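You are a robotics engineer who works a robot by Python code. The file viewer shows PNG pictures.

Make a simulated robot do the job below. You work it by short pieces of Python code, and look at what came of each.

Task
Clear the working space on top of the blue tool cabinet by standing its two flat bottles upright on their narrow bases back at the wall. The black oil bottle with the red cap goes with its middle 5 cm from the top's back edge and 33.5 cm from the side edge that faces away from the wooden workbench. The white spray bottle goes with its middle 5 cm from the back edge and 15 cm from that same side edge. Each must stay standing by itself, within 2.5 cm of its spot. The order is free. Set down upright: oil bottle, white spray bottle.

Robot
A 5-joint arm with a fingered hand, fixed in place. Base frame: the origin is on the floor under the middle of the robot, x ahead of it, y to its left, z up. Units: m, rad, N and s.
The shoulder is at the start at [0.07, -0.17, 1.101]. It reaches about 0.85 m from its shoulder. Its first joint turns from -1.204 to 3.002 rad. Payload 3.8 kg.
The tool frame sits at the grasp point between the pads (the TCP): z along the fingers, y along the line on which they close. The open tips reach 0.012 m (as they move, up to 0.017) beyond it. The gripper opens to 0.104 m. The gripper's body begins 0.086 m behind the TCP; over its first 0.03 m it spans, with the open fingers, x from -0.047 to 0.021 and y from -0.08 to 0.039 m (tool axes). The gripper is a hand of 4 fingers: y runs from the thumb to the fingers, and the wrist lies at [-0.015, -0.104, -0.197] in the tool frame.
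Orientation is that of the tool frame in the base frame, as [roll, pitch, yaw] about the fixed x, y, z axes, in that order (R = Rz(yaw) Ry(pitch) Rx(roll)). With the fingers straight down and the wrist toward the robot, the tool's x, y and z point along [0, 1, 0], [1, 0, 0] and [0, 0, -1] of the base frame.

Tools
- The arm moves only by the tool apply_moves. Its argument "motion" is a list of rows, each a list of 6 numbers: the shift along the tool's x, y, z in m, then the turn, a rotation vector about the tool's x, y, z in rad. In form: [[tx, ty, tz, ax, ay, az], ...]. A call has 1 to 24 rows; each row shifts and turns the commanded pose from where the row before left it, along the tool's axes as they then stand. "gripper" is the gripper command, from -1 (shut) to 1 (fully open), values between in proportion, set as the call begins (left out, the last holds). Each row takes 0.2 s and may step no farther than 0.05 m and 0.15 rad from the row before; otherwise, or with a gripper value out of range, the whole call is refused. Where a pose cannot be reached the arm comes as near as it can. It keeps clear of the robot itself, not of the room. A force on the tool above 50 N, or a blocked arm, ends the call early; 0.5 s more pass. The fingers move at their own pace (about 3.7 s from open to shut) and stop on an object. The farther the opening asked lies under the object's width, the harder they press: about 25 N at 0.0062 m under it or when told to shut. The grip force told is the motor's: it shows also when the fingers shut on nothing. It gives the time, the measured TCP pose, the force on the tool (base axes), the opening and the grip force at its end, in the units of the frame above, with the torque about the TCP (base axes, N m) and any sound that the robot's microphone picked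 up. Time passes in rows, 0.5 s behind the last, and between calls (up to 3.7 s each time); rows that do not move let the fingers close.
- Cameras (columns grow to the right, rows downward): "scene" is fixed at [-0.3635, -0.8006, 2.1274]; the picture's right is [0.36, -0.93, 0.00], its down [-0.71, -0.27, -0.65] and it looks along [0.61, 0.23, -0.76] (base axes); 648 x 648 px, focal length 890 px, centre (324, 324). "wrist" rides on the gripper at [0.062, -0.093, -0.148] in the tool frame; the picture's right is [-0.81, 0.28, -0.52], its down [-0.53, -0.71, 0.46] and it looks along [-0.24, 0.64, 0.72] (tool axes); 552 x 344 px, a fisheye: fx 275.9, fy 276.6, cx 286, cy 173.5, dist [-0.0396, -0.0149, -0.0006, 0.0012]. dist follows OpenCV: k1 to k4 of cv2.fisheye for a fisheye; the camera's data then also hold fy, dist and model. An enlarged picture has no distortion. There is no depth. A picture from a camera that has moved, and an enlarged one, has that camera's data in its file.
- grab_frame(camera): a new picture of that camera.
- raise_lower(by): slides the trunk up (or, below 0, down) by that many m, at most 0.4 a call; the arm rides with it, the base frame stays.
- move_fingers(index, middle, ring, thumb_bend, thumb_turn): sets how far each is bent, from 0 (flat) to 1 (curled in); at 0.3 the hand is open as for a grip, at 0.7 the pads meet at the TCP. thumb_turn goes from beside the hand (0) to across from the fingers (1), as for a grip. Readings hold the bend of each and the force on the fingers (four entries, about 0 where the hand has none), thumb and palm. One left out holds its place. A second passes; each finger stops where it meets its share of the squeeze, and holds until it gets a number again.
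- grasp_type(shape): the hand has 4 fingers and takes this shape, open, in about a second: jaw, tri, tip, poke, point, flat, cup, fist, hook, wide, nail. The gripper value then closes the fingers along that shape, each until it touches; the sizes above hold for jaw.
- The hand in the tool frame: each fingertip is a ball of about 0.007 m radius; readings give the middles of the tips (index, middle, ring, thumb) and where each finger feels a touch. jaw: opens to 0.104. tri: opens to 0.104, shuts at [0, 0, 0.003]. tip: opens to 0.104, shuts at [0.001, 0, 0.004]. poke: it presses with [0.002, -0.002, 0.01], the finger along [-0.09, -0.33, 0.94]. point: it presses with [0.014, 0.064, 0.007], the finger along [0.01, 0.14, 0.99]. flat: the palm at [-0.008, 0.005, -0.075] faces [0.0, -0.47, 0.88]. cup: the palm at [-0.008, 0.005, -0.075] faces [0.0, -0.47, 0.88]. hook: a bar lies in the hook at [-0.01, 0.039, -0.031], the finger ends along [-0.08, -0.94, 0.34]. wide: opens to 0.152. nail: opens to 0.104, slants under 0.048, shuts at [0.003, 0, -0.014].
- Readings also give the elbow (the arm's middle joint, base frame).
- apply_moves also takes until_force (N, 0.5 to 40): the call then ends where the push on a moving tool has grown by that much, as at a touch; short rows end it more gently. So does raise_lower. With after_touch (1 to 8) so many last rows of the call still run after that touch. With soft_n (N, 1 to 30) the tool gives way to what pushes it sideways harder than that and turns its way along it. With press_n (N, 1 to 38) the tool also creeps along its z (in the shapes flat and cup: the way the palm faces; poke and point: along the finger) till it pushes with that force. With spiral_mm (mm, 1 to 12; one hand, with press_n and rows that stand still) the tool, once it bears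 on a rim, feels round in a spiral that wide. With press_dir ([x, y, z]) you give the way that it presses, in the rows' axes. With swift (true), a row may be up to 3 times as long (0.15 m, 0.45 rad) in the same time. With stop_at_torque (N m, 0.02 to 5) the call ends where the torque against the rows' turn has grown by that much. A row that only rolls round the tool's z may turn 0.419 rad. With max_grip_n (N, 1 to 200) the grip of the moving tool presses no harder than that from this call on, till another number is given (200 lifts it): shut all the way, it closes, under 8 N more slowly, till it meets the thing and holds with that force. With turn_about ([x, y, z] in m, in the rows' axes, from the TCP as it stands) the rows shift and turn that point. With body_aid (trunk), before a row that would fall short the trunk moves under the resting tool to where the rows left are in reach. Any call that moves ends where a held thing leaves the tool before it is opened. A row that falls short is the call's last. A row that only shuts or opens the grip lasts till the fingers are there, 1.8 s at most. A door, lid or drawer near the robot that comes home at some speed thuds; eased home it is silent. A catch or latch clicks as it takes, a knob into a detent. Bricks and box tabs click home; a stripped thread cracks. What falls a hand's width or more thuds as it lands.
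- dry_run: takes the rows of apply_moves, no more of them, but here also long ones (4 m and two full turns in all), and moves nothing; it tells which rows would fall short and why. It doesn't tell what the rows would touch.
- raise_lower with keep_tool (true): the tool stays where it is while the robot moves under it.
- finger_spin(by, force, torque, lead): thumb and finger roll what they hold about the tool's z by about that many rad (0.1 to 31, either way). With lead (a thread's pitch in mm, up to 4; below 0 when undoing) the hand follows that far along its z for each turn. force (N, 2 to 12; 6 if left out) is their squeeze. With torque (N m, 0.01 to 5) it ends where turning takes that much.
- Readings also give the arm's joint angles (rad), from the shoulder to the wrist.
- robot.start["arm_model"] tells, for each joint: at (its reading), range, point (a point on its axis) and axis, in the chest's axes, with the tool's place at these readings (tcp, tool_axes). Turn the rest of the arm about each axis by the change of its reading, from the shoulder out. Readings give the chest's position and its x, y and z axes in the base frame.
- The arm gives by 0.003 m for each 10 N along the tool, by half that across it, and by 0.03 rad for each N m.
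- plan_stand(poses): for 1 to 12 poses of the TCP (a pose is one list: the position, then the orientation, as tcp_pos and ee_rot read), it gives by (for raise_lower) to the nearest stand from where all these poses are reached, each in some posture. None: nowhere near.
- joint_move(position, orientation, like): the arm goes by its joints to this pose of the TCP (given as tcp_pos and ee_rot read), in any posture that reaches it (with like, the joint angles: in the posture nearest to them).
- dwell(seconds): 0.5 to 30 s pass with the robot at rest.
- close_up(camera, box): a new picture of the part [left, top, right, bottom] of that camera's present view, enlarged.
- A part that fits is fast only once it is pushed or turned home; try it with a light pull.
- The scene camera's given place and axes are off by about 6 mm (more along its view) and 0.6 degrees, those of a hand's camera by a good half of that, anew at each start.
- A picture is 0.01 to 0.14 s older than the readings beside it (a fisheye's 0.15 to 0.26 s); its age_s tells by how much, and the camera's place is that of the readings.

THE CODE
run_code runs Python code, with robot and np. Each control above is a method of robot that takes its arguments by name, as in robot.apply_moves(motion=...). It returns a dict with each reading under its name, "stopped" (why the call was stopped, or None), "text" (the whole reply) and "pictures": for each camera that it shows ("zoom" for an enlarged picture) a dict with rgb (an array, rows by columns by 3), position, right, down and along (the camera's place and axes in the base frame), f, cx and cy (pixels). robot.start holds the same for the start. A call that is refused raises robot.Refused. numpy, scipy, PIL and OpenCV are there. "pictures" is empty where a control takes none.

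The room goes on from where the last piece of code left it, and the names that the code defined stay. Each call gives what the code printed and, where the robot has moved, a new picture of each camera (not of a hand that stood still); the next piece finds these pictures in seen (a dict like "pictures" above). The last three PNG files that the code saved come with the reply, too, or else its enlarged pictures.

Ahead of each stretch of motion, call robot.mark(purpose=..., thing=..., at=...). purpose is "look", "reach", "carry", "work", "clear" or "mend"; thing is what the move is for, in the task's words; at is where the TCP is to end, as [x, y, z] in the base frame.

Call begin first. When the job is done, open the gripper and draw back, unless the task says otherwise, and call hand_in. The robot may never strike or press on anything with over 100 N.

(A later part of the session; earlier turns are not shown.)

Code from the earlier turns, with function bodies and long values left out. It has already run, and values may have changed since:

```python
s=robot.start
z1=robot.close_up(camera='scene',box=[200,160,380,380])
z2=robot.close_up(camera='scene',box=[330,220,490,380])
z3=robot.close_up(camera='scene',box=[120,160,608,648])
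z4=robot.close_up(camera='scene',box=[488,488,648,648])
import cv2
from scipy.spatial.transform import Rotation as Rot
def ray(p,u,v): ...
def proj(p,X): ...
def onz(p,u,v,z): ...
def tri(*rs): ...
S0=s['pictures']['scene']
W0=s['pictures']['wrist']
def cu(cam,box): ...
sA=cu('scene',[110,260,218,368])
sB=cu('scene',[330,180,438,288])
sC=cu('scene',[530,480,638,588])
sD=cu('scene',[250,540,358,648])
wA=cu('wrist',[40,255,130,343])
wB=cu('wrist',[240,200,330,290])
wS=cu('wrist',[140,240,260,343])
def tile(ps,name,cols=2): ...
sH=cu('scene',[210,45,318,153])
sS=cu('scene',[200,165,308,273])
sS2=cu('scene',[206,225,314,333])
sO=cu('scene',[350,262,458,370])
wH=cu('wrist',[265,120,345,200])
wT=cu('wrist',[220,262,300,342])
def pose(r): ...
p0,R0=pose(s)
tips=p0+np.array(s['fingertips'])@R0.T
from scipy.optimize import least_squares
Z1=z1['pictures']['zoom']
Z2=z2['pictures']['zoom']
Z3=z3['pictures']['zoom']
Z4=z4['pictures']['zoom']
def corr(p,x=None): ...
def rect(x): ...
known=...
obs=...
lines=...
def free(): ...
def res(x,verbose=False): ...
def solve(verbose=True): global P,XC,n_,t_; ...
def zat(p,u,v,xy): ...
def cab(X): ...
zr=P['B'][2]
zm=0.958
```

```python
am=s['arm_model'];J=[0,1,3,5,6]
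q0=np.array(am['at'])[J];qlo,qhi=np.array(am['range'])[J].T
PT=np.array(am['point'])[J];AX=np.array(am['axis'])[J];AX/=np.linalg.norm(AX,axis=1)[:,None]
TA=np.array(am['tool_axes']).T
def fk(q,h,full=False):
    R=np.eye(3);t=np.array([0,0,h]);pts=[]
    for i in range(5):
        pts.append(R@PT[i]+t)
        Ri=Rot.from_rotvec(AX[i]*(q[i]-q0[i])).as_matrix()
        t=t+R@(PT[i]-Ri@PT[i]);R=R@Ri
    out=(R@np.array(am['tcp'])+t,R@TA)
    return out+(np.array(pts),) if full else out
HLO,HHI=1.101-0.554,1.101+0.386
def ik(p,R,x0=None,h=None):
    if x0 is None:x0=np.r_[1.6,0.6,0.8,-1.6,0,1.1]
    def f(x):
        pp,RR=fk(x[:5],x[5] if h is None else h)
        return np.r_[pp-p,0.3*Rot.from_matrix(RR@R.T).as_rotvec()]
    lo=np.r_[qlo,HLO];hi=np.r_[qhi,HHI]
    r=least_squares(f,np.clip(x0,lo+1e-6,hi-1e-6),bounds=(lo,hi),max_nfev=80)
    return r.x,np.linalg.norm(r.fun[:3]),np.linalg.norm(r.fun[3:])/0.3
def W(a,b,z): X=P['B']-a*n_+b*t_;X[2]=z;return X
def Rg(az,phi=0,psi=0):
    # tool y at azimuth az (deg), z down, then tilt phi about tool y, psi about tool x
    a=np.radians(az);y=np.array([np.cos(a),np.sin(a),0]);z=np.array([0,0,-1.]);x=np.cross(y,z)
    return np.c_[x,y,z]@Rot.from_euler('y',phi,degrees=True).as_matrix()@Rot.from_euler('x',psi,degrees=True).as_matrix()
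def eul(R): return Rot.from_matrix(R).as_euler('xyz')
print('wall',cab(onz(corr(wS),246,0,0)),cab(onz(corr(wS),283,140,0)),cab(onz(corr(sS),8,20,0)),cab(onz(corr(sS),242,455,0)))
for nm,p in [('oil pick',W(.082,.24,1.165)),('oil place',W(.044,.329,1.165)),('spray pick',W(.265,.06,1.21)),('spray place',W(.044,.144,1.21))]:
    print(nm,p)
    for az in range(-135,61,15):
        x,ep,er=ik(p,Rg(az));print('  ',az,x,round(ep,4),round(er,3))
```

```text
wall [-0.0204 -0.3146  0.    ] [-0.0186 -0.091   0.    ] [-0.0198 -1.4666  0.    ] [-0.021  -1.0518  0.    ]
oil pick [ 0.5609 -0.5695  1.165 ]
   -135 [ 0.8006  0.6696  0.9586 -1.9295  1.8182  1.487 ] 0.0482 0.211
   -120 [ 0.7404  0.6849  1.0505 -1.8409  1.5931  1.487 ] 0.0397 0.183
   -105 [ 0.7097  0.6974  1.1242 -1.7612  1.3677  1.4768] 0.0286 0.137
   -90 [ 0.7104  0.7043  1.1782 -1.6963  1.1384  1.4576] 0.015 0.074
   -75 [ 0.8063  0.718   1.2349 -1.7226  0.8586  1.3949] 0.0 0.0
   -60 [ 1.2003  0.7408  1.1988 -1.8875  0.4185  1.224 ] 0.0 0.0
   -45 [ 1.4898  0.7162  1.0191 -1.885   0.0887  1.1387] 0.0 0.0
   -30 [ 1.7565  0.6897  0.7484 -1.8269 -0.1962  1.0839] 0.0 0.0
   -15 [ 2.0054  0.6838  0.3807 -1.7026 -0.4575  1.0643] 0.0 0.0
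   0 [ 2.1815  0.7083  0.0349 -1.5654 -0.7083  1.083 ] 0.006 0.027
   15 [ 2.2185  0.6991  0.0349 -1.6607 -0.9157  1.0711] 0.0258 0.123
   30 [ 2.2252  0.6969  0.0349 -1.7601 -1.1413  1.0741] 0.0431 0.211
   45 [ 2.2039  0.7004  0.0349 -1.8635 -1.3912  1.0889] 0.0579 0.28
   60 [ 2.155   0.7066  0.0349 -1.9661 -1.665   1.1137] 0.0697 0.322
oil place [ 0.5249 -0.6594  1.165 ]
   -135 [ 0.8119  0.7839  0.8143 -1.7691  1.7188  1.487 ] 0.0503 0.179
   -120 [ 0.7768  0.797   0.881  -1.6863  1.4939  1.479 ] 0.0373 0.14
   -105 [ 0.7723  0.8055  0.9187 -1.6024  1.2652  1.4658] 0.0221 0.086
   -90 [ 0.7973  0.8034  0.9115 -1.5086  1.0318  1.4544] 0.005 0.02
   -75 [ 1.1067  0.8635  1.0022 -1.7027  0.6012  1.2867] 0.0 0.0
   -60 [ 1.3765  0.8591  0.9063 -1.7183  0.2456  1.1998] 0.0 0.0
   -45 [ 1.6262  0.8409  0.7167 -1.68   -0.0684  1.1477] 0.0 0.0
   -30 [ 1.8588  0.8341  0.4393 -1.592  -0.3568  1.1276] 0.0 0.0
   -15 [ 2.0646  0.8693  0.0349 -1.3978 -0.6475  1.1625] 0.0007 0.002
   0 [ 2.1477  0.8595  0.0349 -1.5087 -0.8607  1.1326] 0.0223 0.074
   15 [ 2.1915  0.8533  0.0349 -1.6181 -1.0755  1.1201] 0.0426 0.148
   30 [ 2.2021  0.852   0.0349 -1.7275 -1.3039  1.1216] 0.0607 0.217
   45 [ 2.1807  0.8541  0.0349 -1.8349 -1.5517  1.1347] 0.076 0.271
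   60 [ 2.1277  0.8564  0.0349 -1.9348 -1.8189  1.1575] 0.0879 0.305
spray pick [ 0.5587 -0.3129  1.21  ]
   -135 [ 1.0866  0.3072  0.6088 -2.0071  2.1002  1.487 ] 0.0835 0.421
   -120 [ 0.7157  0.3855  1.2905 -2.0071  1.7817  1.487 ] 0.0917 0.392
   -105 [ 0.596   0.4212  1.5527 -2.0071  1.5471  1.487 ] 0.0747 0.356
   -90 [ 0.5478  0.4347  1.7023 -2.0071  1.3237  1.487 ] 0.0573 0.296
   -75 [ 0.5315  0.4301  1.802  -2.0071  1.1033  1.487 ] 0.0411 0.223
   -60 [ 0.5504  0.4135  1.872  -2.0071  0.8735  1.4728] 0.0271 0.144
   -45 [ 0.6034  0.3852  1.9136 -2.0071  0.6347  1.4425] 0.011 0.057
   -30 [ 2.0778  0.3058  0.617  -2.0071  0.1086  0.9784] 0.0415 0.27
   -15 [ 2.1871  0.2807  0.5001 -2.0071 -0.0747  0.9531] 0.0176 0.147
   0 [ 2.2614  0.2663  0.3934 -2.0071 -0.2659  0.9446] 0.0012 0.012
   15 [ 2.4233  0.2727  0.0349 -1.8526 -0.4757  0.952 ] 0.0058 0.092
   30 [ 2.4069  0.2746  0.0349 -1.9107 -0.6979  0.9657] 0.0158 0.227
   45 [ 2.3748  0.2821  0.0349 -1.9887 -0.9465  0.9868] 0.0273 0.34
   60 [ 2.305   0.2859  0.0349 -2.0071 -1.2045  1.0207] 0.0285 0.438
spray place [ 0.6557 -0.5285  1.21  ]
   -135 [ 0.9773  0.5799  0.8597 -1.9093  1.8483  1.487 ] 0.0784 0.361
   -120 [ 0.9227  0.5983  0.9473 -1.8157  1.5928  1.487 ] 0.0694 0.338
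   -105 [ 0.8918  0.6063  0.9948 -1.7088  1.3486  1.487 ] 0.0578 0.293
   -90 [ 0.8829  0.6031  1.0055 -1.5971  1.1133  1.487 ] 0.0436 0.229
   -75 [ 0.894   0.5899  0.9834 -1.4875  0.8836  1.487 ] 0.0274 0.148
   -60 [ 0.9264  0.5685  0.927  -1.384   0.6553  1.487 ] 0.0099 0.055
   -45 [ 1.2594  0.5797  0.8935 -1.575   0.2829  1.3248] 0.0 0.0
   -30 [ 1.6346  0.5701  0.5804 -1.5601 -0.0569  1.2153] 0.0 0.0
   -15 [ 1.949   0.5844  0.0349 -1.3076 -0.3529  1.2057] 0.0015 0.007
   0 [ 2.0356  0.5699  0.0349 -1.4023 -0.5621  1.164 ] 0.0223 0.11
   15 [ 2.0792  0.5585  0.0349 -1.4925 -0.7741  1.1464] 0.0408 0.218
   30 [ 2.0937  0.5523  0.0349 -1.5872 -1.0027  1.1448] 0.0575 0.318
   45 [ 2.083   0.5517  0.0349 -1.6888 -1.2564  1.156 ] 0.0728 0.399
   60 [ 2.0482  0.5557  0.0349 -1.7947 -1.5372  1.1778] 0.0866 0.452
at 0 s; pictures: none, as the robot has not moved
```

```python
def rows_from(p,R,poses):
    rows=[]
    for pp,RR in poses:
        rows.append([float(v) for v in np.r_[R.T@(pp-p),Rot.from_matrix(R.T@RR).as_rotvec()]]);p,R=pp,RR
    return rows
def lin(pa,Ra,pb,Rb,n):
    rv=Rot.from_matrix(Ra.T@Rb).as_rotvec()
    return [(pa+(pb-pa)*k/n,Ra@Rot.from_rotvec(rv*k/n).as_matrix()) for k in range(1,n+1)]
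print(robot.dry_run(motion=[[0,0,-0.015,0,0,0]]*20)['text'])
print(robot.dry_run(motion=[[0,0,0.015,0,0,0]]*20)['text'])
pk=W(.082,.24,1.165);pl=W(.044,.329,1.165)
print(robot.plan_stand(poses=[list(pk)+list(eul(Rg(-15)))])['text'])
print(robot.plan_stand(poses=[list(pl)+list(eul(Rg(-80)))])['text'])
print(robot.plan_stand(poses=[list(pk)+list(eul(Rg(-15))),list(pl)+list(eul(Rg(-80)))])['text'])
for psi in [8,15,22]:
  print('psi',psi,Rg(0,0,psi)@np.array([0,.6017,.7987]))
  for nm,p in [('oil pick',pk),('oil place',pl)]:
    print(nm,p)
    for az in range(-135,61,10):
        x,ep,er=ik(p,Rg(az,0,psi))
        if ep<0.004: print('  ',az,x,round(ep,4),round(er,3))
```

```text
would fall short: row 1, 2, 3, 4, 5, 6, 7, 8, 9, 10, 11, 12, 13, 14, 15, 16, 17, 18, 19, 20 (row 1: the arm is stretched; short by 0.013 m and 0.0 rad; the last pose is in reach with the trunk moved by 0.3 m; with body_aid the robot looks for a place from which the rows are in reach)
fingertips at the last pose, as now bent (base frame): [[0.677, -0.297, 1.616], [0.678, -0.314, 1.615], [0.678, -0.331, 1.619], [0.56, -0.303, 1.617]]
would fall short: row 1, 2, 3, 4, 5, 6, 7, 8, 9, 10, 11, 12, 13, 14, 15, 16, 17, 18, 19, 20 (row 1: the arm is stretched; short by 0.013 m and 0.0 rad; the last pose is in reach with the trunk moved by -0.3 m; with body_aid the robot looks for a place from which the rows are in reach)
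fingertips at the last pose, as now bent (base frame): [[0.677, -0.297, 1.016], [0.678, -0.314, 1.015], [0.678, -0.331, 1.019], [0.56, -0.303, 1.017]]
by: None
by: None
by: None
psi 8 [ 0.4847  0.     -0.8747]
oil pick [ 0.5609 -0.5695  1.165 ]
   -85 [ 0.8763  0.6839  1.0084 -1.7096  0.987   1.4356] 0.0 0.0
   -75 [ 1.0673  0.7217  1.0742 -1.8575  0.7179  1.3241] 0.0 0.0
   -65 [ 1.2198  0.7276  1.0433 -1.8928  0.4916  1.2613] 0.0 0.0
   -55 [ 1.3658  0.7225  0.9702 -1.8971  0.2818  1.2132] 0.0 0.0
   -45 [ 1.5083  0.7124  0.8629 -1.882   0.0846  1.1752] 0.0 0.0
   -35 [ 1.6476  0.7018  0.7239 -1.8496 -0.102   1.1466] 0.0 0.0
   -25 [ 1.7824  0.6946  0.5521 -1.7973 -0.2807  1.1288] 0.0 0.0
   -15 [ 1.9104  0.6957  0.3434 -1.7174 -0.4557  1.1254] 0.0 0.0
   -5 [ 2.0265  0.7132  0.0802 -1.5866 -0.6355  1.1464] 0.0 0.0
oil place [ 0.5249 -0.6594  1.165 ]
   -85 [ 1.0872  0.8272  0.7635 -1.6189  0.784   1.3717] 0.0 0.0
   -75 [ 1.225   0.8461  0.7808 -1.6761  0.5512  1.3051] 0.0 0.0
   -65 [ 1.3567  0.8498  0.7378 -1.684   0.3357  1.2607] 0.0 0.0
   -55 [ 1.4866  0.8473  0.6555 -1.6681  0.1307  1.2288] 0.0 0.0
   -45 [ 1.6139  0.8439  0.5379 -1.6323 -0.0662  1.2083] 0.0 0.0
   -35 [ 1.737   0.8444  0.3811 -1.571  -0.2576  1.2012] 0.0 0.0
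   -25 [ 1.8539  0.8565  0.1603 -1.4567 -0.4501  1.2167] 0.0 0.0
psi 15 [ 0.3745  0.     -0.9272]
oil pick [ 0.5609 -0.5695  1.165 ]
   -105 [ 0.9564  0.6532  0.7155 -1.6572  1.2946  1.487 ] 0.0036 0.014
   -95 [ 1.0164  0.6809  0.8183 -1.7549  1.0867  1.4255] 0.0 0.0
   -85 [ 1.115   0.706   0.8828 -1.8411  0.8677  1.3578] 0.0 0.0
   -75 [ 1.213   0.7162  0.8835 -1.8709  0.6614  1.3103] 0.0 0.0
   -65 [ 1.3145  0.7184  0.8485 -1.8776  0.4621  1.2718] 0.0 0.0
   -55 [ 1.4187  0.7155  0.7849 -1.8692  0.269   1.24  ] 0.0 0.0
   -45 [ 1.524   0.7101  0.6954 -1.848   0.0818  1.2145] 0.0 0.0
   -35 [ 1.6288  0.7045  0.5804 -1.8133 -0.0999  1.1962] 0.0 0.0
   -25 [ 1.7309  0.7013  0.4383 -1.7614 -0.2777  1.1867] 0.0 0.0
   -15 [ 1.8279  0.7037  0.2616 -1.6822 -0.4544  1.1901] 0.0 0.0
   -5 [ 1.9139  0.7169  0.0349 -1.5531 -0.6352  1.2148] 0.0006 0.002
oil place [ 0.5249 -0.6594  1.165 ]
   -85 [ 1.2139  0.8108  0.4314 -1.4617  0.7428  1.4155] 0.0 0.0
   -75 [ 1.3142  0.8325  0.4976 -1.5574  0.5253  1.351 ] 0.0 0.0
   -65 [ 1.4103  0.8396  0.4651 -1.5625  0.3234  1.3185] 0.0 0.0
   -55 [ 1.5072  0.8428  0.3859 -1.5334  0.1274  1.2997] 0.0 0.0
   -45 [ 1.6037  0.8465  0.2522 -1.4617 -0.0654  1.2972] 0.0 0.0
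   -35 [ 1.697   0.8568  0.0349 -1.3122 -0.2594  1.321 ] 0.0018 0.004
psi 22 [ 0.2587  0.     -0.9659]
oil pick [ 0.5609 -0.5695  1.165 ]
   -135 [ 1.1502  0.6581  0.4588 -1.7239  1.7376  1.4655] 0.0039 0.011
   -125 [ 1.1403  0.6611  0.4698 -1.6876  1.5672  1.4669] 0.0017 0.005
   -115 [ 1.1533  0.677   0.5587 -1.746   1.3801  1.4336] 0.0 0.0
   -105 [ 1.186   0.6936  0.6345 -1.8038  1.1883  1.3948] 0.0 0.0
   -95 [ 1.2278  0.7037  0.6626 -1.8239  0.9997  1.3657] 0.0 0.0
   -85 [ 1.2786  0.71    0.664  -1.8284  0.8123  1.3404] 0.0 0.0
   -75 [ 1.3369  0.7128  0.6435 -1.8223  0.6262  1.318 ] 0.0 0.0
   -65 [ 1.401   0.713   0.603  -1.8073  0.442   1.2987] 0.0 0.0
   -55 [ 1.469   0.7113  0.5432 -1.7835  0.2598  1.2829] 0.0 0.0
   -45 [ 1.5393  0.7087  0.4633 -1.7493  0.0798  1.2716] 0.0 0.0
   -35 [ 1.6102  0.7064  0.3601 -1.7005 -0.0984  1.2667] 0.0 0.0
   -25 [ 1.6798  0.7064  0.2217 -1.6234 -0.276   1.2726] 0.0 0.0
   -15 [ 1.744   0.7113  0.0349 -1.4985 -0.4552  1.2957] 0.0012 0.003
oil place [ 0.5249 -0.6594  1.165 ]
at 0 s; pictures: scene, wrist
```

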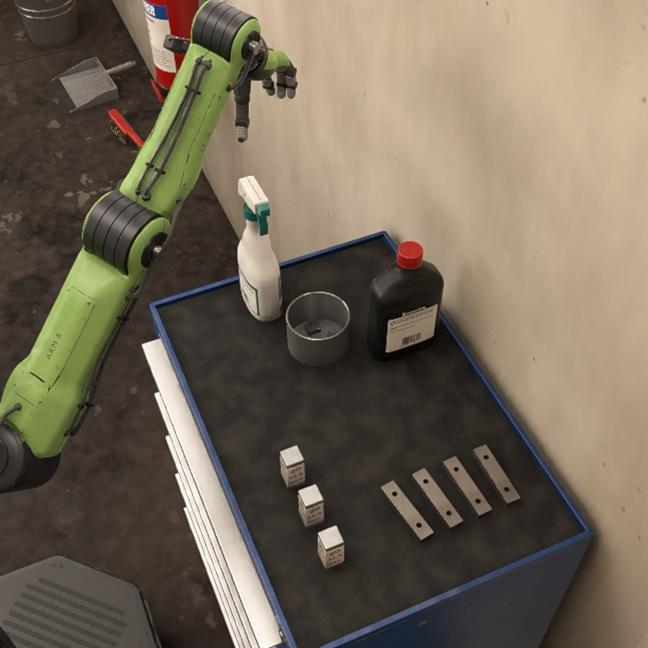

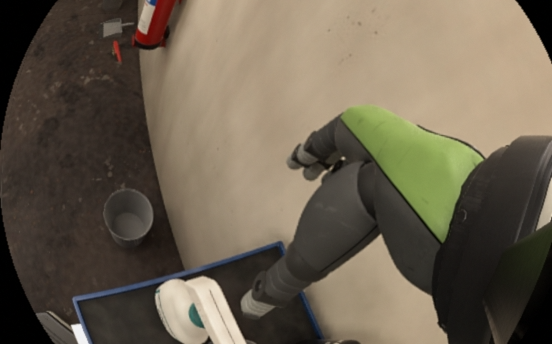

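```python
a1=onz(corr(sO),217,541,0.975);a2=onz(corr(sO),498,447,0.975);d=a2-a1;print('oil long axis az',np.degrees(np.arctan2(d[1],d[0])))
a1=onz(corr(sO),232,350,1.04);a2=onz(corr(sO),523,253,1.04);d=a2-a1;print('oil long axis az',np.degrees(np.arctan2(d[1],d[0])))
pl=W(.047,.331,1.165)
def sweep(p,phi,psi,azs):
    out=[];x=None
    for az in azs:
        x,ep,er=ik(p,Rg(az,phi,psi),x)
        if ep<2e-4 and x[2]>0.13 and x[3]>-1.97 and x[5]<1.45: out.append((az,x))
        elif out: break
    return out
for psi in [-4,0,3,6]:
  for phi in [-10,0,10]:
    a=sweep(pk,phi,psi,range(-35,30,1));b=sweep(pl,phi,psi,range(-50,-130,-1))
    az0,x0=a[-1]
    print(psi,phi,'pick',az0,x0,'| turn:dh',[(az0-az,round(x[5]-x0[5],3)) for az,x in b if (az0-az) in (60,70,75,80)or az==b[-1][0]])
```

```text
oil long axis az -45.966813566574864
oil long axis az -45.46449057446938
-4 -10 pick 4 [ 2.1931  0.6755  0.1435 -1.5781 -0.8384  1.0369] | turn:dh [(60, np.float64(0.197)), (70, np.float64(0.297)), (73, np.float64(0.369))]
-4 0 pick -8 [ 2.1709  0.6928  0.1509 -1.5785 -0.5818  1.0476] | turn:dh [(60, np.float64(0.176)), (70, np.float64(0.258)), (75, np.float64(0.335)), (76, np.float64(0.387))]
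-4 10 pick -20 [ 2.1783  0.7056  0.1611 -1.5753 -0.3234  1.04  ] | turn:dh [(60, np.float64(0.167)), (70, np.float64(0.245)), (75, np.float64(0.31)), (77, np.float64(0.37))]
0 -10 pick 6 [ 2.1395  0.6786  0.1583 -1.6095 -0.8639  1.0621] | turn:dh [(60, np.float64(0.181)), (70, np.float64(0.262)), (75, np.float64(0.339))]
0 0 pick -7 [ 2.1257  0.7003  0.1352 -1.5922 -0.5991  1.0778] | turn:dh [(60, np.float64(0.151)), (70, np.float64(0.216)), (75, np.float64(0.262)), (80, np.float64(0.36))]
0 10 pick -21 [ 2.1317  0.7137  0.1557 -1.5947 -0.3137  1.068 ] | turn:dh [(60, np.float64(0.144)), (70, np.float64(0.206)), (75, np.float64(0.25)), (80, np.float64(0.318)), (81, np.float64(0.345))]
3 -10 pick 8 [ 2.1034  0.6813  0.1559 -1.624  -0.8921  1.0824] | turn:dh [(60, np.float64(0.168)), (70, np.float64(0.238)), (75, np.float64(0.293)), (77, np.float64(0.331))]
3 0 pick -7 [ 2.0801  0.7031  0.1433 -1.6087 -0.5986  1.0994] | turn:dh [(60, np.float64(0.14)), (70, np.float64(0.197)), (75, np.float64(0.235)), (80, np.float64(0.291)), (82, np.float64(0.335))]
3 10 pick -22 [ 2.0952  0.7194  0.1492 -1.6046 -0.3024  1.0897] | turn:dh [(60, np.float64(0.127)), (70, np.float64(0.181)), (75, np.float64(0.216)), (80, np.float64(0.262)), (84, np.float64(0.324))]
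6 -10 pick 10 [ 2.0637  0.6828  0.1576 -1.6379 -0.9201  1.1027] | turn:dh [(60, np.float64(0.159)), (70, np.float64(0.221)), (75, np.float64(0.268)), (79, np.float64(0.344))]
6 0 pick -7 [ 2.0348  0.7058  0.144  -1.6181 -0.5984  1.1226] | turn:dh [(60, np.float64(0.129)), (70, np.float64(0.179)), (75, np.float64(0.212)), (80, np.float64(0.255)), (84, np.float64(0.32))]
6 10 pick -23 [ 2.0608  0.7257  0.131  -1.6051 -0.2918  1.1134] | turn:dh [(60, np.float64(0.109)), (70, np.float64(0.155)), (75, np.float64(0.184)), (80, np.float64(0.219)), (88, np.float64(0.317))]
at 0 s; pictures: none, as the robot has not moved
```

```python
def ikfree(fun,v0,h,qs):
    # fun(v)->(p,R) with one free parameter v; arm at trunk height h
    def f(x):
        pp,RR=fk(x[:5],h);p,R=fun(x[5])
        return np.r_[pp-p,0.3*Rot.from_matrix(RR@R.T).as_rotvec()]
    r=least_squares(f,np.r_[np.clip(qs,qlo+1e-4,qhi-1e-4),v0],bounds=(np.r_[qlo,-np.inf],np.r_[qhi,np.inf]),x_scale='jac',max_nfev=200)
    return r.x[:5],r.x[5],np.linalg.norm(r.fun)
def ease(n): u=np.arange(1,n+1)/n;return u*u*(3-2*u)
def qof(r): return np.array(r['joint angles'])[J]
def hof(r): return r['chest position'][2]
def check(rows):
    a=np.array(rows);print('rows',len(a),'max step',np.linalg.norm(a[:,:3],axis=1).max().round(4),np.linalg.norm(a[:,3:],axis=1).max().round(3))
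    print(robot.dry_run(motion=rows)['text'])
h=1.101
pre=W(.082,.24,1.225)
q=q0.copy();v=0;poses=[]
for u in ease(14):
    p=p0+(pre-p0)*u; p[2]=p0[2]+(pre[2]-p0[2])*u**1.3
    q,v,e=ikfree(lambda v:(p,Rg(-15*u,5*u,v)),v,h,q)
    poses.append((p,Rg(-15*u,5*u,v)));print(p,q,round(v,2),round(e,5))
rows=rows_from(p0,R0,poses);check(rows)
```

```text
[ 0.6176 -0.3077  1.3183] [ 2.2127  0.2489  0.2343 -1.8005 -0.2448] -0.04 0.0
[ 0.6152 -0.3185  1.3165] [ 2.1994  0.2667  0.2626 -1.8155 -0.252 ] -0.01 0.0
[ 0.6116 -0.3352  1.3129] [ 2.1816  0.2944  0.2972 -1.8329 -0.2631] 0.07 0.0
[ 0.607  -0.3565  1.3073] [ 2.1636  0.3302  0.3283 -1.8463 -0.2777] 0.17 0.0
[ 0.6016 -0.3813  1.2998] [ 2.1478  0.3723  0.3497 -1.8512 -0.2949] 0.24 0.0
[ 0.5958 -0.4084  1.2908] [ 2.1359  0.4186  0.3586 -1.8455 -0.3139] 0.22 0.0
[ 0.5897 -0.4367  1.2806] [ 2.1285  0.467   0.3545 -1.828  -0.3341] 0.06 0.0
[ 0.5836 -0.465   1.2698] [ 2.1259  0.5155  0.3386 -1.7994 -0.3544] -0.31 0.0
[ 0.5777 -0.4921  1.2588] [ 2.1279  0.5621  0.3132 -1.7614 -0.3742] -0.89 0.0
[ 0.5723 -0.5169  1.2484] [ 2.1336  0.6047  0.2818 -1.7173 -0.3927] -1.68 0.0
[ 0.5677 -0.5382  1.2391] [ 2.1417  0.6415  0.2486 -1.6719 -0.4091] -2.57 0.0
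[ 0.5641 -0.5548  1.2317] [ 2.1504  0.6703  0.2187 -1.6313 -0.4224] -3.43 0.0
[ 0.5618 -0.5657  1.2268] [ 2.1572  0.6892  0.1972 -1.6023 -0.4313] -4.08 0.0
[ 0.5609 -0.5695  1.225 ] [ 2.1599  0.696   0.1892 -1.5914 -0.4346] -4.33 0.0
rows 14 max step 0.0309 0.03
every row is in reach
fingertips at the last pose, as now bent (base frame): [[0.619, -0.578, 1.227], [0.616, -0.595, 1.225], [0.611, -0.611, 1.227], [0.505, -0.553, 1.219]]
at 0 s; pictures: scene, wrist
```

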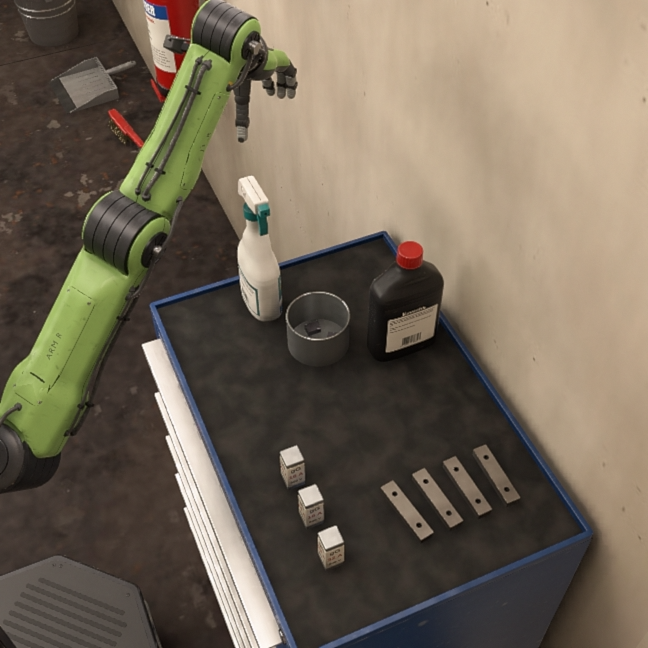

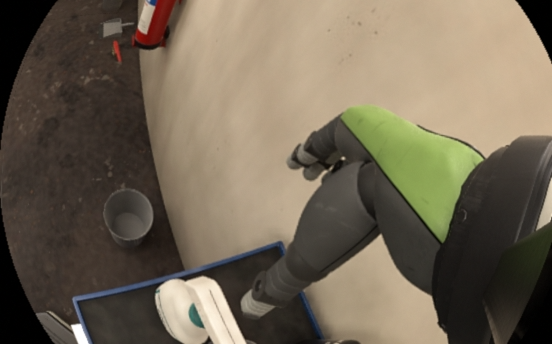

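```python
robot.mark(purpose='reach',thing='black oil bottle',at=[float(v) for v in pk])
r=robot.grasp_type(shape='tri')
r=robot.apply_moves(motion=rows);print(r['text'])
cmd=poses[-1]
r1=r
W1=r['pictures']['wrist'];W1['cam']='w'
print(proj(corr(W1),[W(.082,.24,1.18),P['B']]))
```

```text
time: 4.2
tcp_pos: [0.5614, -0.5696, 1.225]
ee_rot: [3.069, -0.089, 1.31]
wrist_force: [-0.1, 0.2, 0.0]
moment: [-0.01, -0.01, 0.0]
gripper_width: 0.1022
gripper_force: 0.0
shape: tri
bend: [0.31, 0.3, 0.95, 0.3, 0.97]
finger forces: [0.1, 0.0, 0.0, 0.0, 0.0, 0.1]
fingertips: [[0.0079, 0.0582, 0.0029], [-0.0094, 0.0594, 0.0042], [-0.0249, -0.0068, -0.0548], [-0.0005, -0.0602, 0.0015]]
joint angles: [2.159, 0.693, 0.0, 0.188, 0.0, -1.592, -0.433]
elbow: [0.2686, -0.3845, 1.2719]
joints allow a turn about the tool's z of: [0.0, 0.0]
trunk travel left (down, up): [-0.554, 0.386]
chest position: [-0.0004, -0.0008, 1.1007]
chest axes: [[1.0, 0.0, 0.0001], [0.0, 1.0, 0.0003], [-0.0001, -0.0003, 1.0]]
Traceback (most recent call last):
  File "code11", line 7, in <module>
    W1=r['pictures']['wrist'];W1['cam']='w'
       ~~~~~~~~~~~~~^^^^^^^^^
KeyError: 'wrist'
at 4 s; pictures: scene, wrist
```

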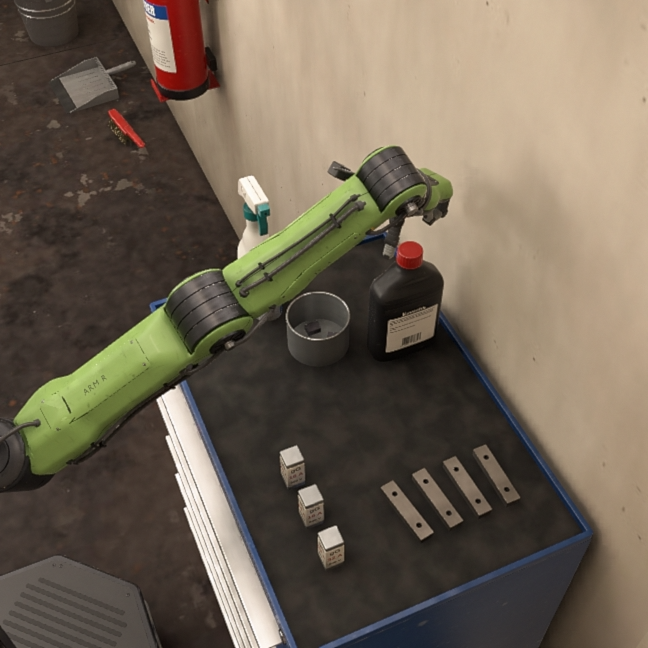

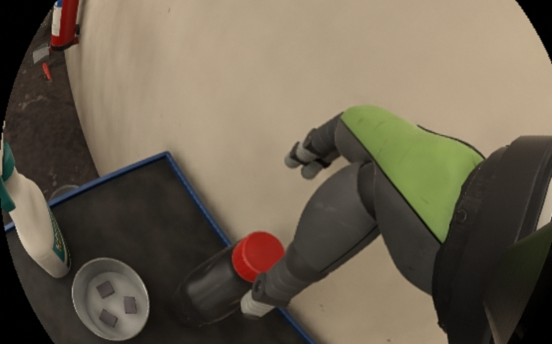

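```python
def cu(cam,box):
    p=robot.close_up(camera=cam,box=box)['pictures']['zoom'];p['cam']=cam[0];return p
W1=seen['wrist'];W1['cam']='w'
w1C=cu('wrist',[215,213,305,303]);w1B=cu('wrist',[125,110,215,200]);w1S=cu('wrist',[0,140,140,280]);w1O=cu('wrist',[170,215,298,343])
s1H=cu('scene',[360,170,468,278])
tile([w1C,w1B,w1S,w1O],'a.png');tile([s1H],'b.png',1)
print(proj(corr(w1C),W(.082,.24,1.18)),proj(corr(w1B),P['B']))
p1,R1=pose(r1);tips1=p1+np.array(r1['fingertips'])@R1.T
print(proj(corr(s1H),tips1))
```

```text
a.png cell 552 552
b.png cell 648 648
[[274.936  193.8815]] [[278.6363 282.4562]]
[[419.2022 199.2398]
 [479.7146 232.1749]
 [415.8831 265.1635]
 [179.3236 508.2637]]
at 4 s; pictures: a.png, b.png
```

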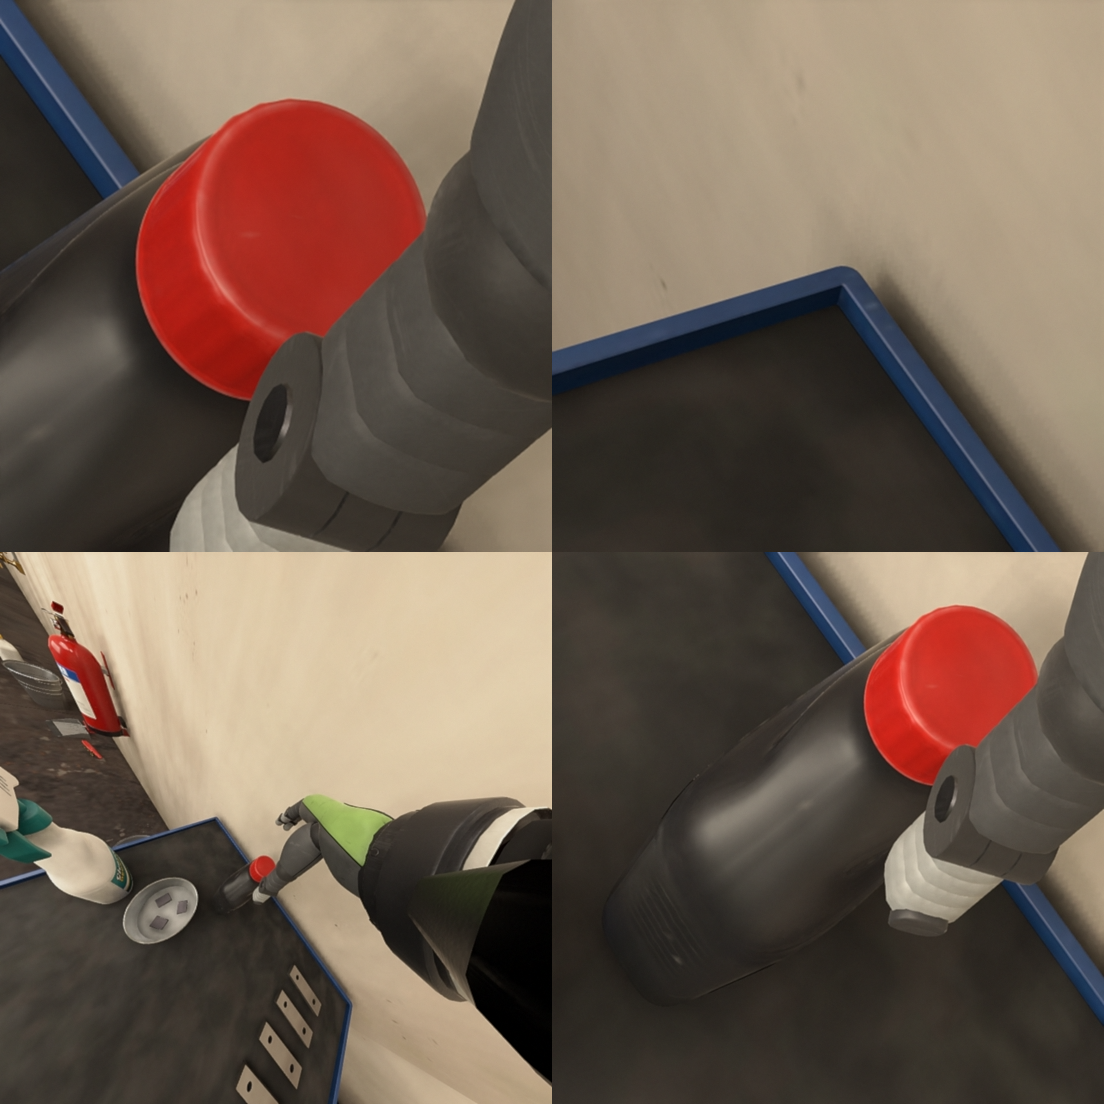

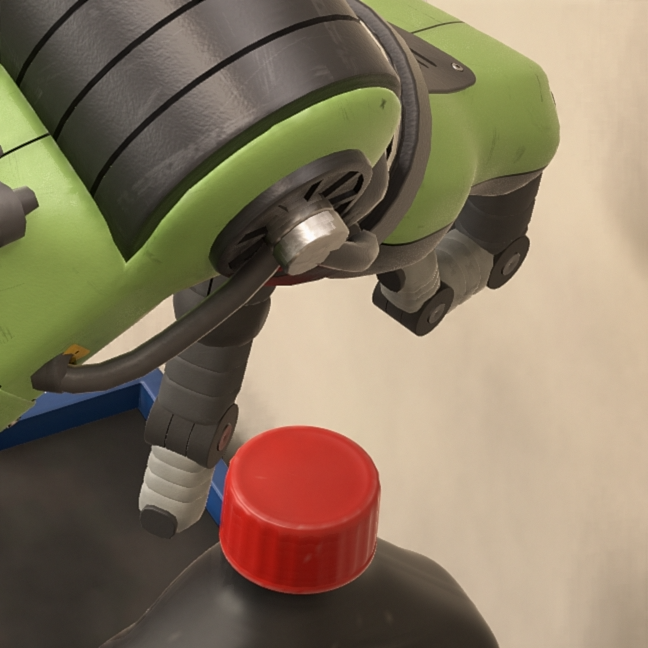

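```python
obs['B'].append((w1B,289,286));known.append((s1H,tips1[3],(173,503)))
obs['cap']=[(s1H,304,477),(w1C,314,221)]
lines.append(('B','C',w1B,1040-552,551));lines.append(('A','B',w1B,0,375))
solve()
def redpts(p):
    a=p['rgb'].astype(int);m=((a[...,0]>90)&(a[...,0]>2.0*a[...,1])).astype(np.uint8)
    c=max(cv2.findContours(m,cv2.RETR_EXTERNAL,cv2.CHAIN_APPROX_NONE)[0],key=len)[:,0].astype(float)+0.5;return c[::4]
def cylhull(p,c,rad,H,ax=np.array([0,0,1.]),bev=0.0012):
    th=np.linspace(0,2*np.pi,90,endpoint=False);e1=np.cross(ax,[1,0,0]);e1/=np.linalg.norm(e1);e2=np.cross(ax,e1)
    ring=np.outer(np.cos(th),e1)+np.outer(np.sin(th),e2)
    X=np.vstack([c+ring*(rad-bev),c+ring*rad-ax*bev,c+ring*rad-ax*H])
    return cv2.convexHull(proj(corr(p),X).astype(np.float32))
cs=redpts(s1H);cw=redpts(w1C);cw=cw[~((cw[:,0]>243)&(cw[:,1]>212))]
def f(x):
    o=[]
    for p,c,k in [(s1H,cs,1.),(w1C,cw,.7)]:
        hl=cylhull(p,x[:3],x[3],x[4]);o+=[k*cv2.pointPolygonTest(hl,(float(u),float(v)),True) for u,v in c]
    return np.array(o)
ft=least_squares(f,np.r_[P['cap'],.019,.024],diff_step=1e-4,x_scale=0.01,loss='soft_l1')
print(ft.x,np.std(ft.fun),cab(ft.x[:3]))
capc=ft.x[:3].copy()
print('mat',zat(w1B,837-552,305,P['B']),zat(sB,319,349,P['B']))
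```

```text
known [-0.0627  0.3497  0.1352]
known [-0.1748 -0.0038 -0.2252]
known [ 0.085  -0.3407 -0.0872]
known [0.5282 0.4019 0.8434]
known [-0.0546 -0.4604  0.1123]
known [-0.2516 -0.3183 -0.0992]
known [ 0.6388 -0.062   0.1674]
known [-0.3346  0.4932 -0.1859]
A s [-0.4403  0.6496  0.0455] [ 0.4754 -0.1464  0.9659]
A w [0.1677 0.2842 0.0374] [ 0.4754 -0.1464  0.9659]
B s [ 0.0806 -0.7278 -0.1331] [ 0.7915 -0.4603  0.9659]
B w [ 0.1551 -0.7438  0.4041] [ 0.7915 -0.4603  0.9659]
B w [ 0.3616 -0.0303  0.2804] [ 0.7915 -0.4603  0.9659]
C s [ 0.0175 -0.0331  0.014 ] [ 0.3232 -0.9317  0.9659]
seam0 s [ 0.0851 -0.0905  0.0381] [ 0.576  -0.2958  1.2265]
seam0 w [-0.0851  0.0905 -0.0381] [ 0.576  -0.2958  1.2265]
seam1 s [ 0.0089 -0.0094  0.0041] [ 0.5296 -0.3423  1.23  ]
seam1 w [-0.0089  0.0094 -0.0041] [ 0.5296 -0.3423  1.23  ]
cap s [-0.1839  0.1486 -0.1436] [ 0.555  -0.5732  1.187 ]
cap w [ 0.1839 -0.1486  0.1436] [ 0.555  -0.5732  1.187 ]
line A D 0.34
line A D 0.13
line A D 0.07
line C D 0.11
line C D -0.03
line C D -0.09
line B C -0.06
line A D 0.32
line B C -1.64
line A B 0.2
cost 7.65762223877674 
cam [-0.0009 -0.0004 -0.0096 -0.008  -0.0075 -0.0063  0.0027  0.     -0.0018
 -0.0002  0.0036  0.0005] 
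rect [ 0.7915 -0.4603  0.9659 -0.782   0.4454  0.6645] 
sd [0.0022 0.0012 0.002  0.0026 0.0013 0.0019]
[ 0.5547 -0.573   1.1872  0.0189  0.022 ] 1.2525995324513695 [0.0885 0.2468 1.1872]
mat [ 0.7915 -0.4604  0.9536] [ 0.7913 -0.4598  0.9548]
at 4 s; pictures: none, as the robot has not moved
```

```python
pg=np.array([capc[0],capc[1],1.179])-np.array([0.0002,0.0002,0])
pa=cmd[0];poses=[];q=qof(r1);v=-4.3
for u in ease(7):
    p=pa+(pg-pa)*np.array([min(1,u*1.6),min(1,u*1.6),u])
    q,v,e=ikfree(lambda v:(p,Rg(-15,5,v)),v,h,q)
    poses.append((p,Rg(-15,5,v)));print(p,q,round(v,2),round(e,5))
psi_g=v
rows=rows_from(*cmd,poses)
t=robot.dry_run(motion=rows)['text'];print(t)
if t.startswith('every'):
    robot.mark(purpose='reach',thing='black oil bottle',at=[float(v) for v in pg])
    r=robot.apply_moves(motion=rows,gripper=0.05);print(r['text']);cmd=poses[-1];r2=r
    s2H=cu('scene',[360,195,468,303]);w2C=cu('wrist',[235,150,345,260])
    tile([s2H,w2C],'a.png')
```

```text
[ 0.5604 -0.5699  1.2225] [ 2.1557  0.6975  0.1898 -1.5951 -0.4357] -3.94 0.0
[ 0.5589 -0.5707  1.2159] [ 2.145   0.7015  0.1911 -1.6041 -0.4385] -2.93 0.0
[ 0.5569 -0.5719  1.2069] [ 2.1304  0.707   0.1922 -1.6156 -0.4424] -1.57 0.0
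[ 0.5547 -0.5731  1.1971] [ 2.1148  0.7128  0.1924 -1.6268 -0.4468] -0.11 0.0
[ 0.5545 -0.5732  1.1881] [ 2.1014  0.7155  0.187  -1.6302 -0.4483] 1.09 0.0
[ 0.5545 -0.5732  1.1815] [ 2.0919  0.7173  0.1822 -1.6315 -0.4493] 1.93 0.0
[ 0.5545 -0.5732  1.179 ] [ 2.0883  0.7179  0.1803 -1.6319 -0.4496] 2.26 0.0
every row is in reach
fingertips at the last pose, as now bent (base frame): [[0.613, -0.579, 1.175], [0.61, -0.596, 1.172], [0.543, -0.6, 1.232], [0.497, -0.557, 1.18]]
time: 5.9
tcp_pos: [0.5548, -0.5733, 1.1784]
ee_rot: [-3.1, -0.091, 1.309]
wrist_force: [-0.3, 0.4, 0.1]
moment: [-0.01, -0.05, -0.03]
gripper_width: 0.0541
gripper_force: 0.2
shape: tri
bend: [0.49, 0.49, 0.95, 0.5, 1.0]
finger forces: [0.1, 0.1, 0.0, 0.0, 0.0, 0.1]
fingertips: [[0.0085, 0.0353, 0.004], [-0.0092, 0.0351, 0.0045], [-0.0249, -0.0068, -0.0548], [-0.0004, -0.0339, 0.0033]]
joint angles: [2.089, 0.717, 0.0, 0.18, 0.0, -1.635, -0.447]
elbow: [0.2761, -0.3939, 1.2539]
joints allow a turn about the tool's z of: [0.0, 0.0]
trunk travel left (down, up): [-0.554, 0.386]
chest position: [-0.0004, -0.0007, 1.1007]
chest axes: [[1.0, 0.0, 0.0001], [0.0, 1.0, 0.0003], [-0.0001, -0.0003, 1.0]]
a.png cell 648 648
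at 6 s; pictures: scene, wrist, a.png
```

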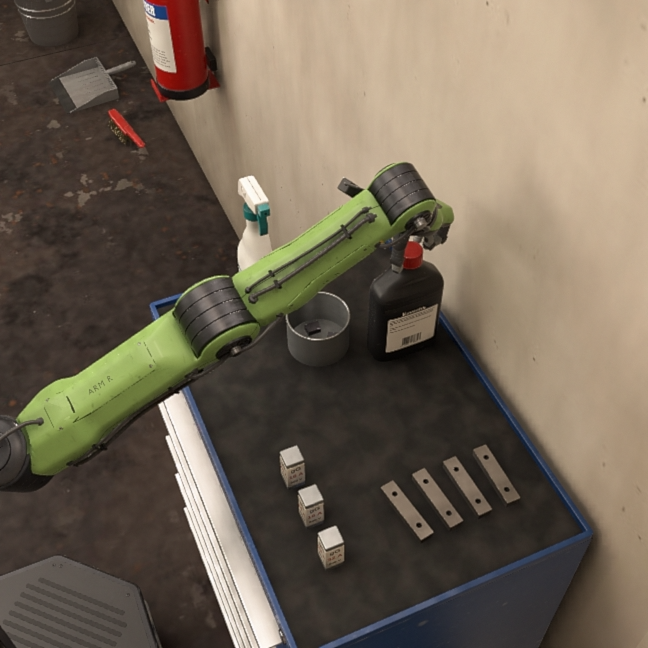

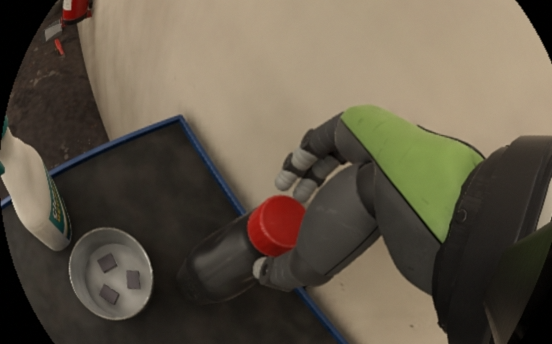

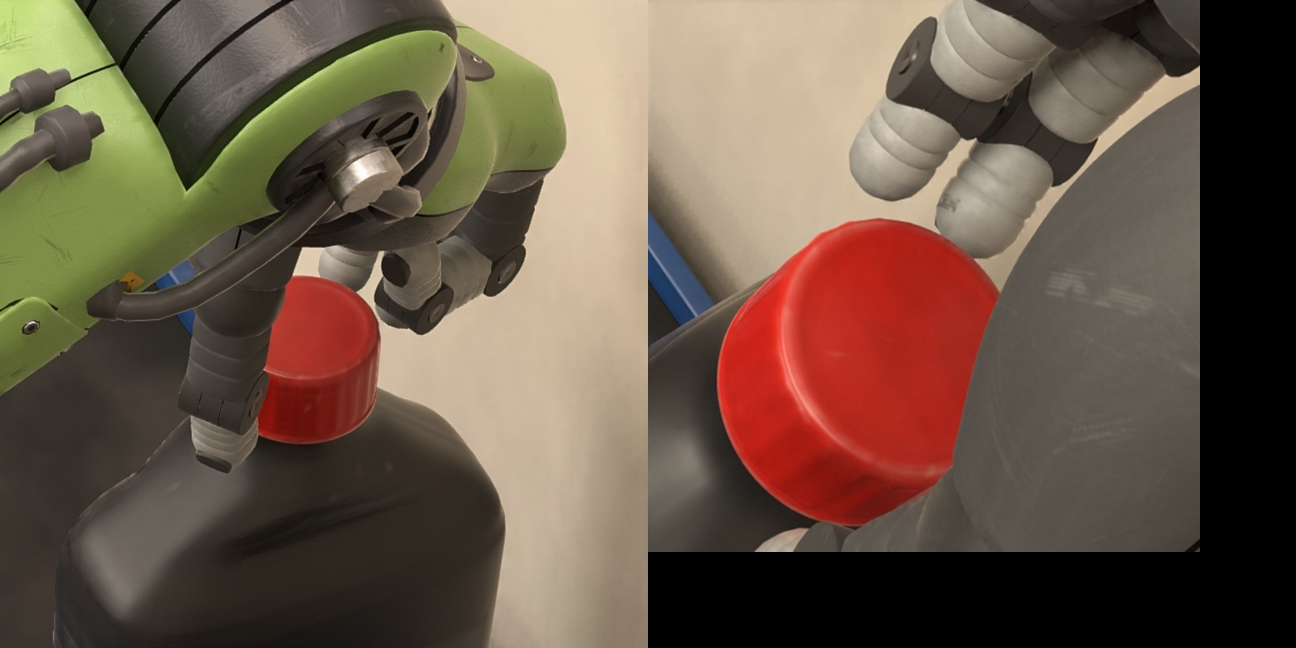

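```python
p2,R2=pose(r2);tips2=p2+np.array(r2['fingertips'])@R2.T
print(tips2-capc)
def over(p,hulls=[],pts=[]):
    im=p['rgb'].copy()
    for hl in hulls: cv2.polylines(im,[np.round(hl).astype(np.int32)],True,(0,255,0),1)
    for X in pts:
        u,v=proj(corr(p),X)[0];cv2.circle(im,(int(u),int(v)),4,(0,255,255),-1)
    return dict(rgb=im)
tile([over(p,[cylhull(p,capc,.0189,.022)],tips2) for p in (s2H,w2C)],'a.png')
print(tri(ray(corr(s2H),304,327),ray(corr(w2C),903-648,346)))
print(tri(ray(corr(s2H),346,263),ray(corr(w2C),889-648,163)),tips2[0])
```

```text
[[ 0.0363 -0.0007 -0.0135]
 [ 0.0316 -0.0176 -0.0156]
 [-0.012  -0.0279  0.0437]
 [-0.0328  0.0083 -0.0108]]
a.png cell 648 648
(array([ 0.5537, -0.5732,  1.1875]), [0.0008742506382168597, 0.0008742506382168996])
(array([ 0.5886, -0.5735,  1.1773]), [0.0014503018701906855, 0.0014503018701906003]) [ 0.591  -0.5737  1.1737]
at 6 s; pictures: a.png
```

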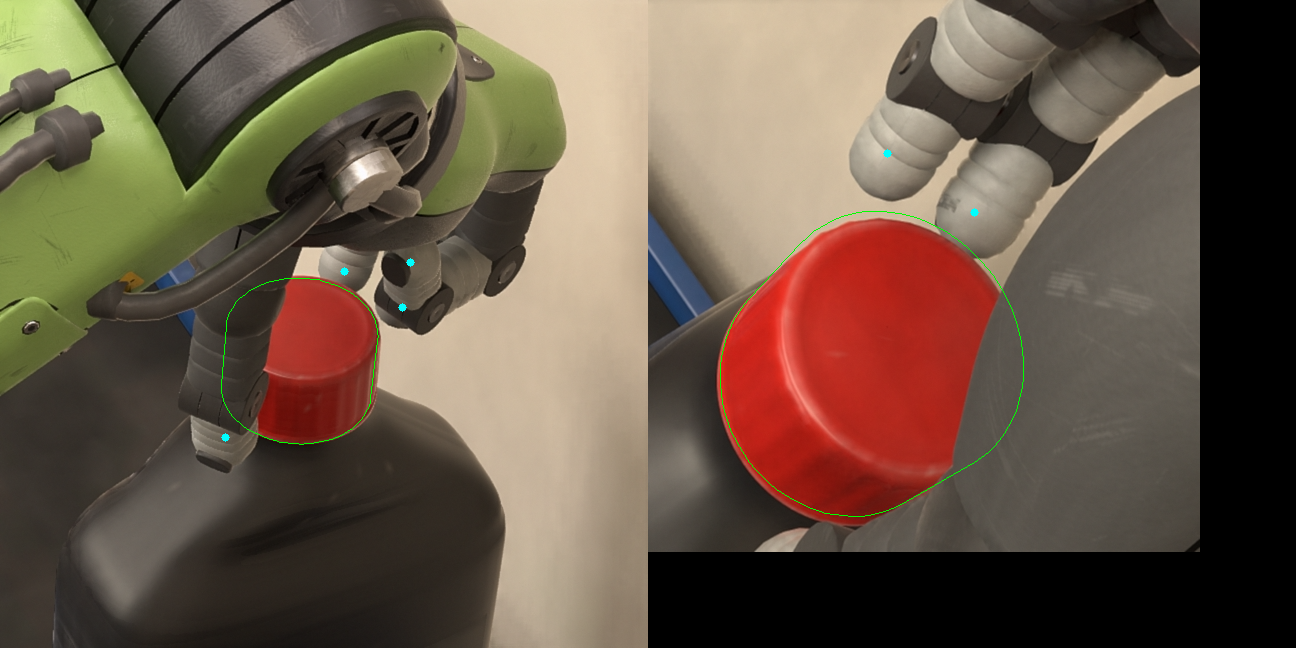

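```python
r=robot.apply_moves(motion=[[0]*6],gripper=-1);print(r['text']);r3=r
s3H=cu('scene',[340,200,510,370]);w3C=cu('wrist',[225,150,345,270])
tile([s3H,w3C],'a.png')
```

```text
time: 8.2
tcp_pos: [0.5549, -0.5734, 1.18]
ee_rot: [-3.103, -0.092, 1.308]
wrist_force: [0.0, -1.4, 0.5]
mean force: [0.14, -0.37, 0.0]
moment: [-0.03, -0.08, 0.0]
gripper_width: 0.028
gripper_force: 25.1
shape: tri
bend: [0.58, 0.59, 1.0, 0.57, 1.0]
finger forces: [12.3, 12.8, 0.0, 0.1, 24.2, 0.0]
fingertips: [[0.01, 0.0228, 0.0041], [-0.008, 0.0217, 0.0041], [-0.025, -0.0068, -0.0653], [0.0, -0.0243, 0.0032]]
touch: [[0.0081, 0.0191, 0.0039], [-0.0069, 0.0183, 0.0044], -, [0.0008, -0.0189, 0.0032]]
joint angles: [2.091, 0.717, 0.0, 0.178, 0.0, -1.632, -0.449]
elbow: [0.2781, -0.3917, 1.2572]
joints allow a turn about the tool's z of: [0.0, 0.0]
trunk travel left (down, up): [-0.554, 0.386]
chest position: [-0.0003, -0.0009, 1.1007]
chest axes: [[1.0, 0.0, 0.0], [0.0, 1.0, 0.0004], [0.0, -0.0004, 1.0]]
a.png cell 648 648
at 8 s; pictures: scene, wrist, a.png
```

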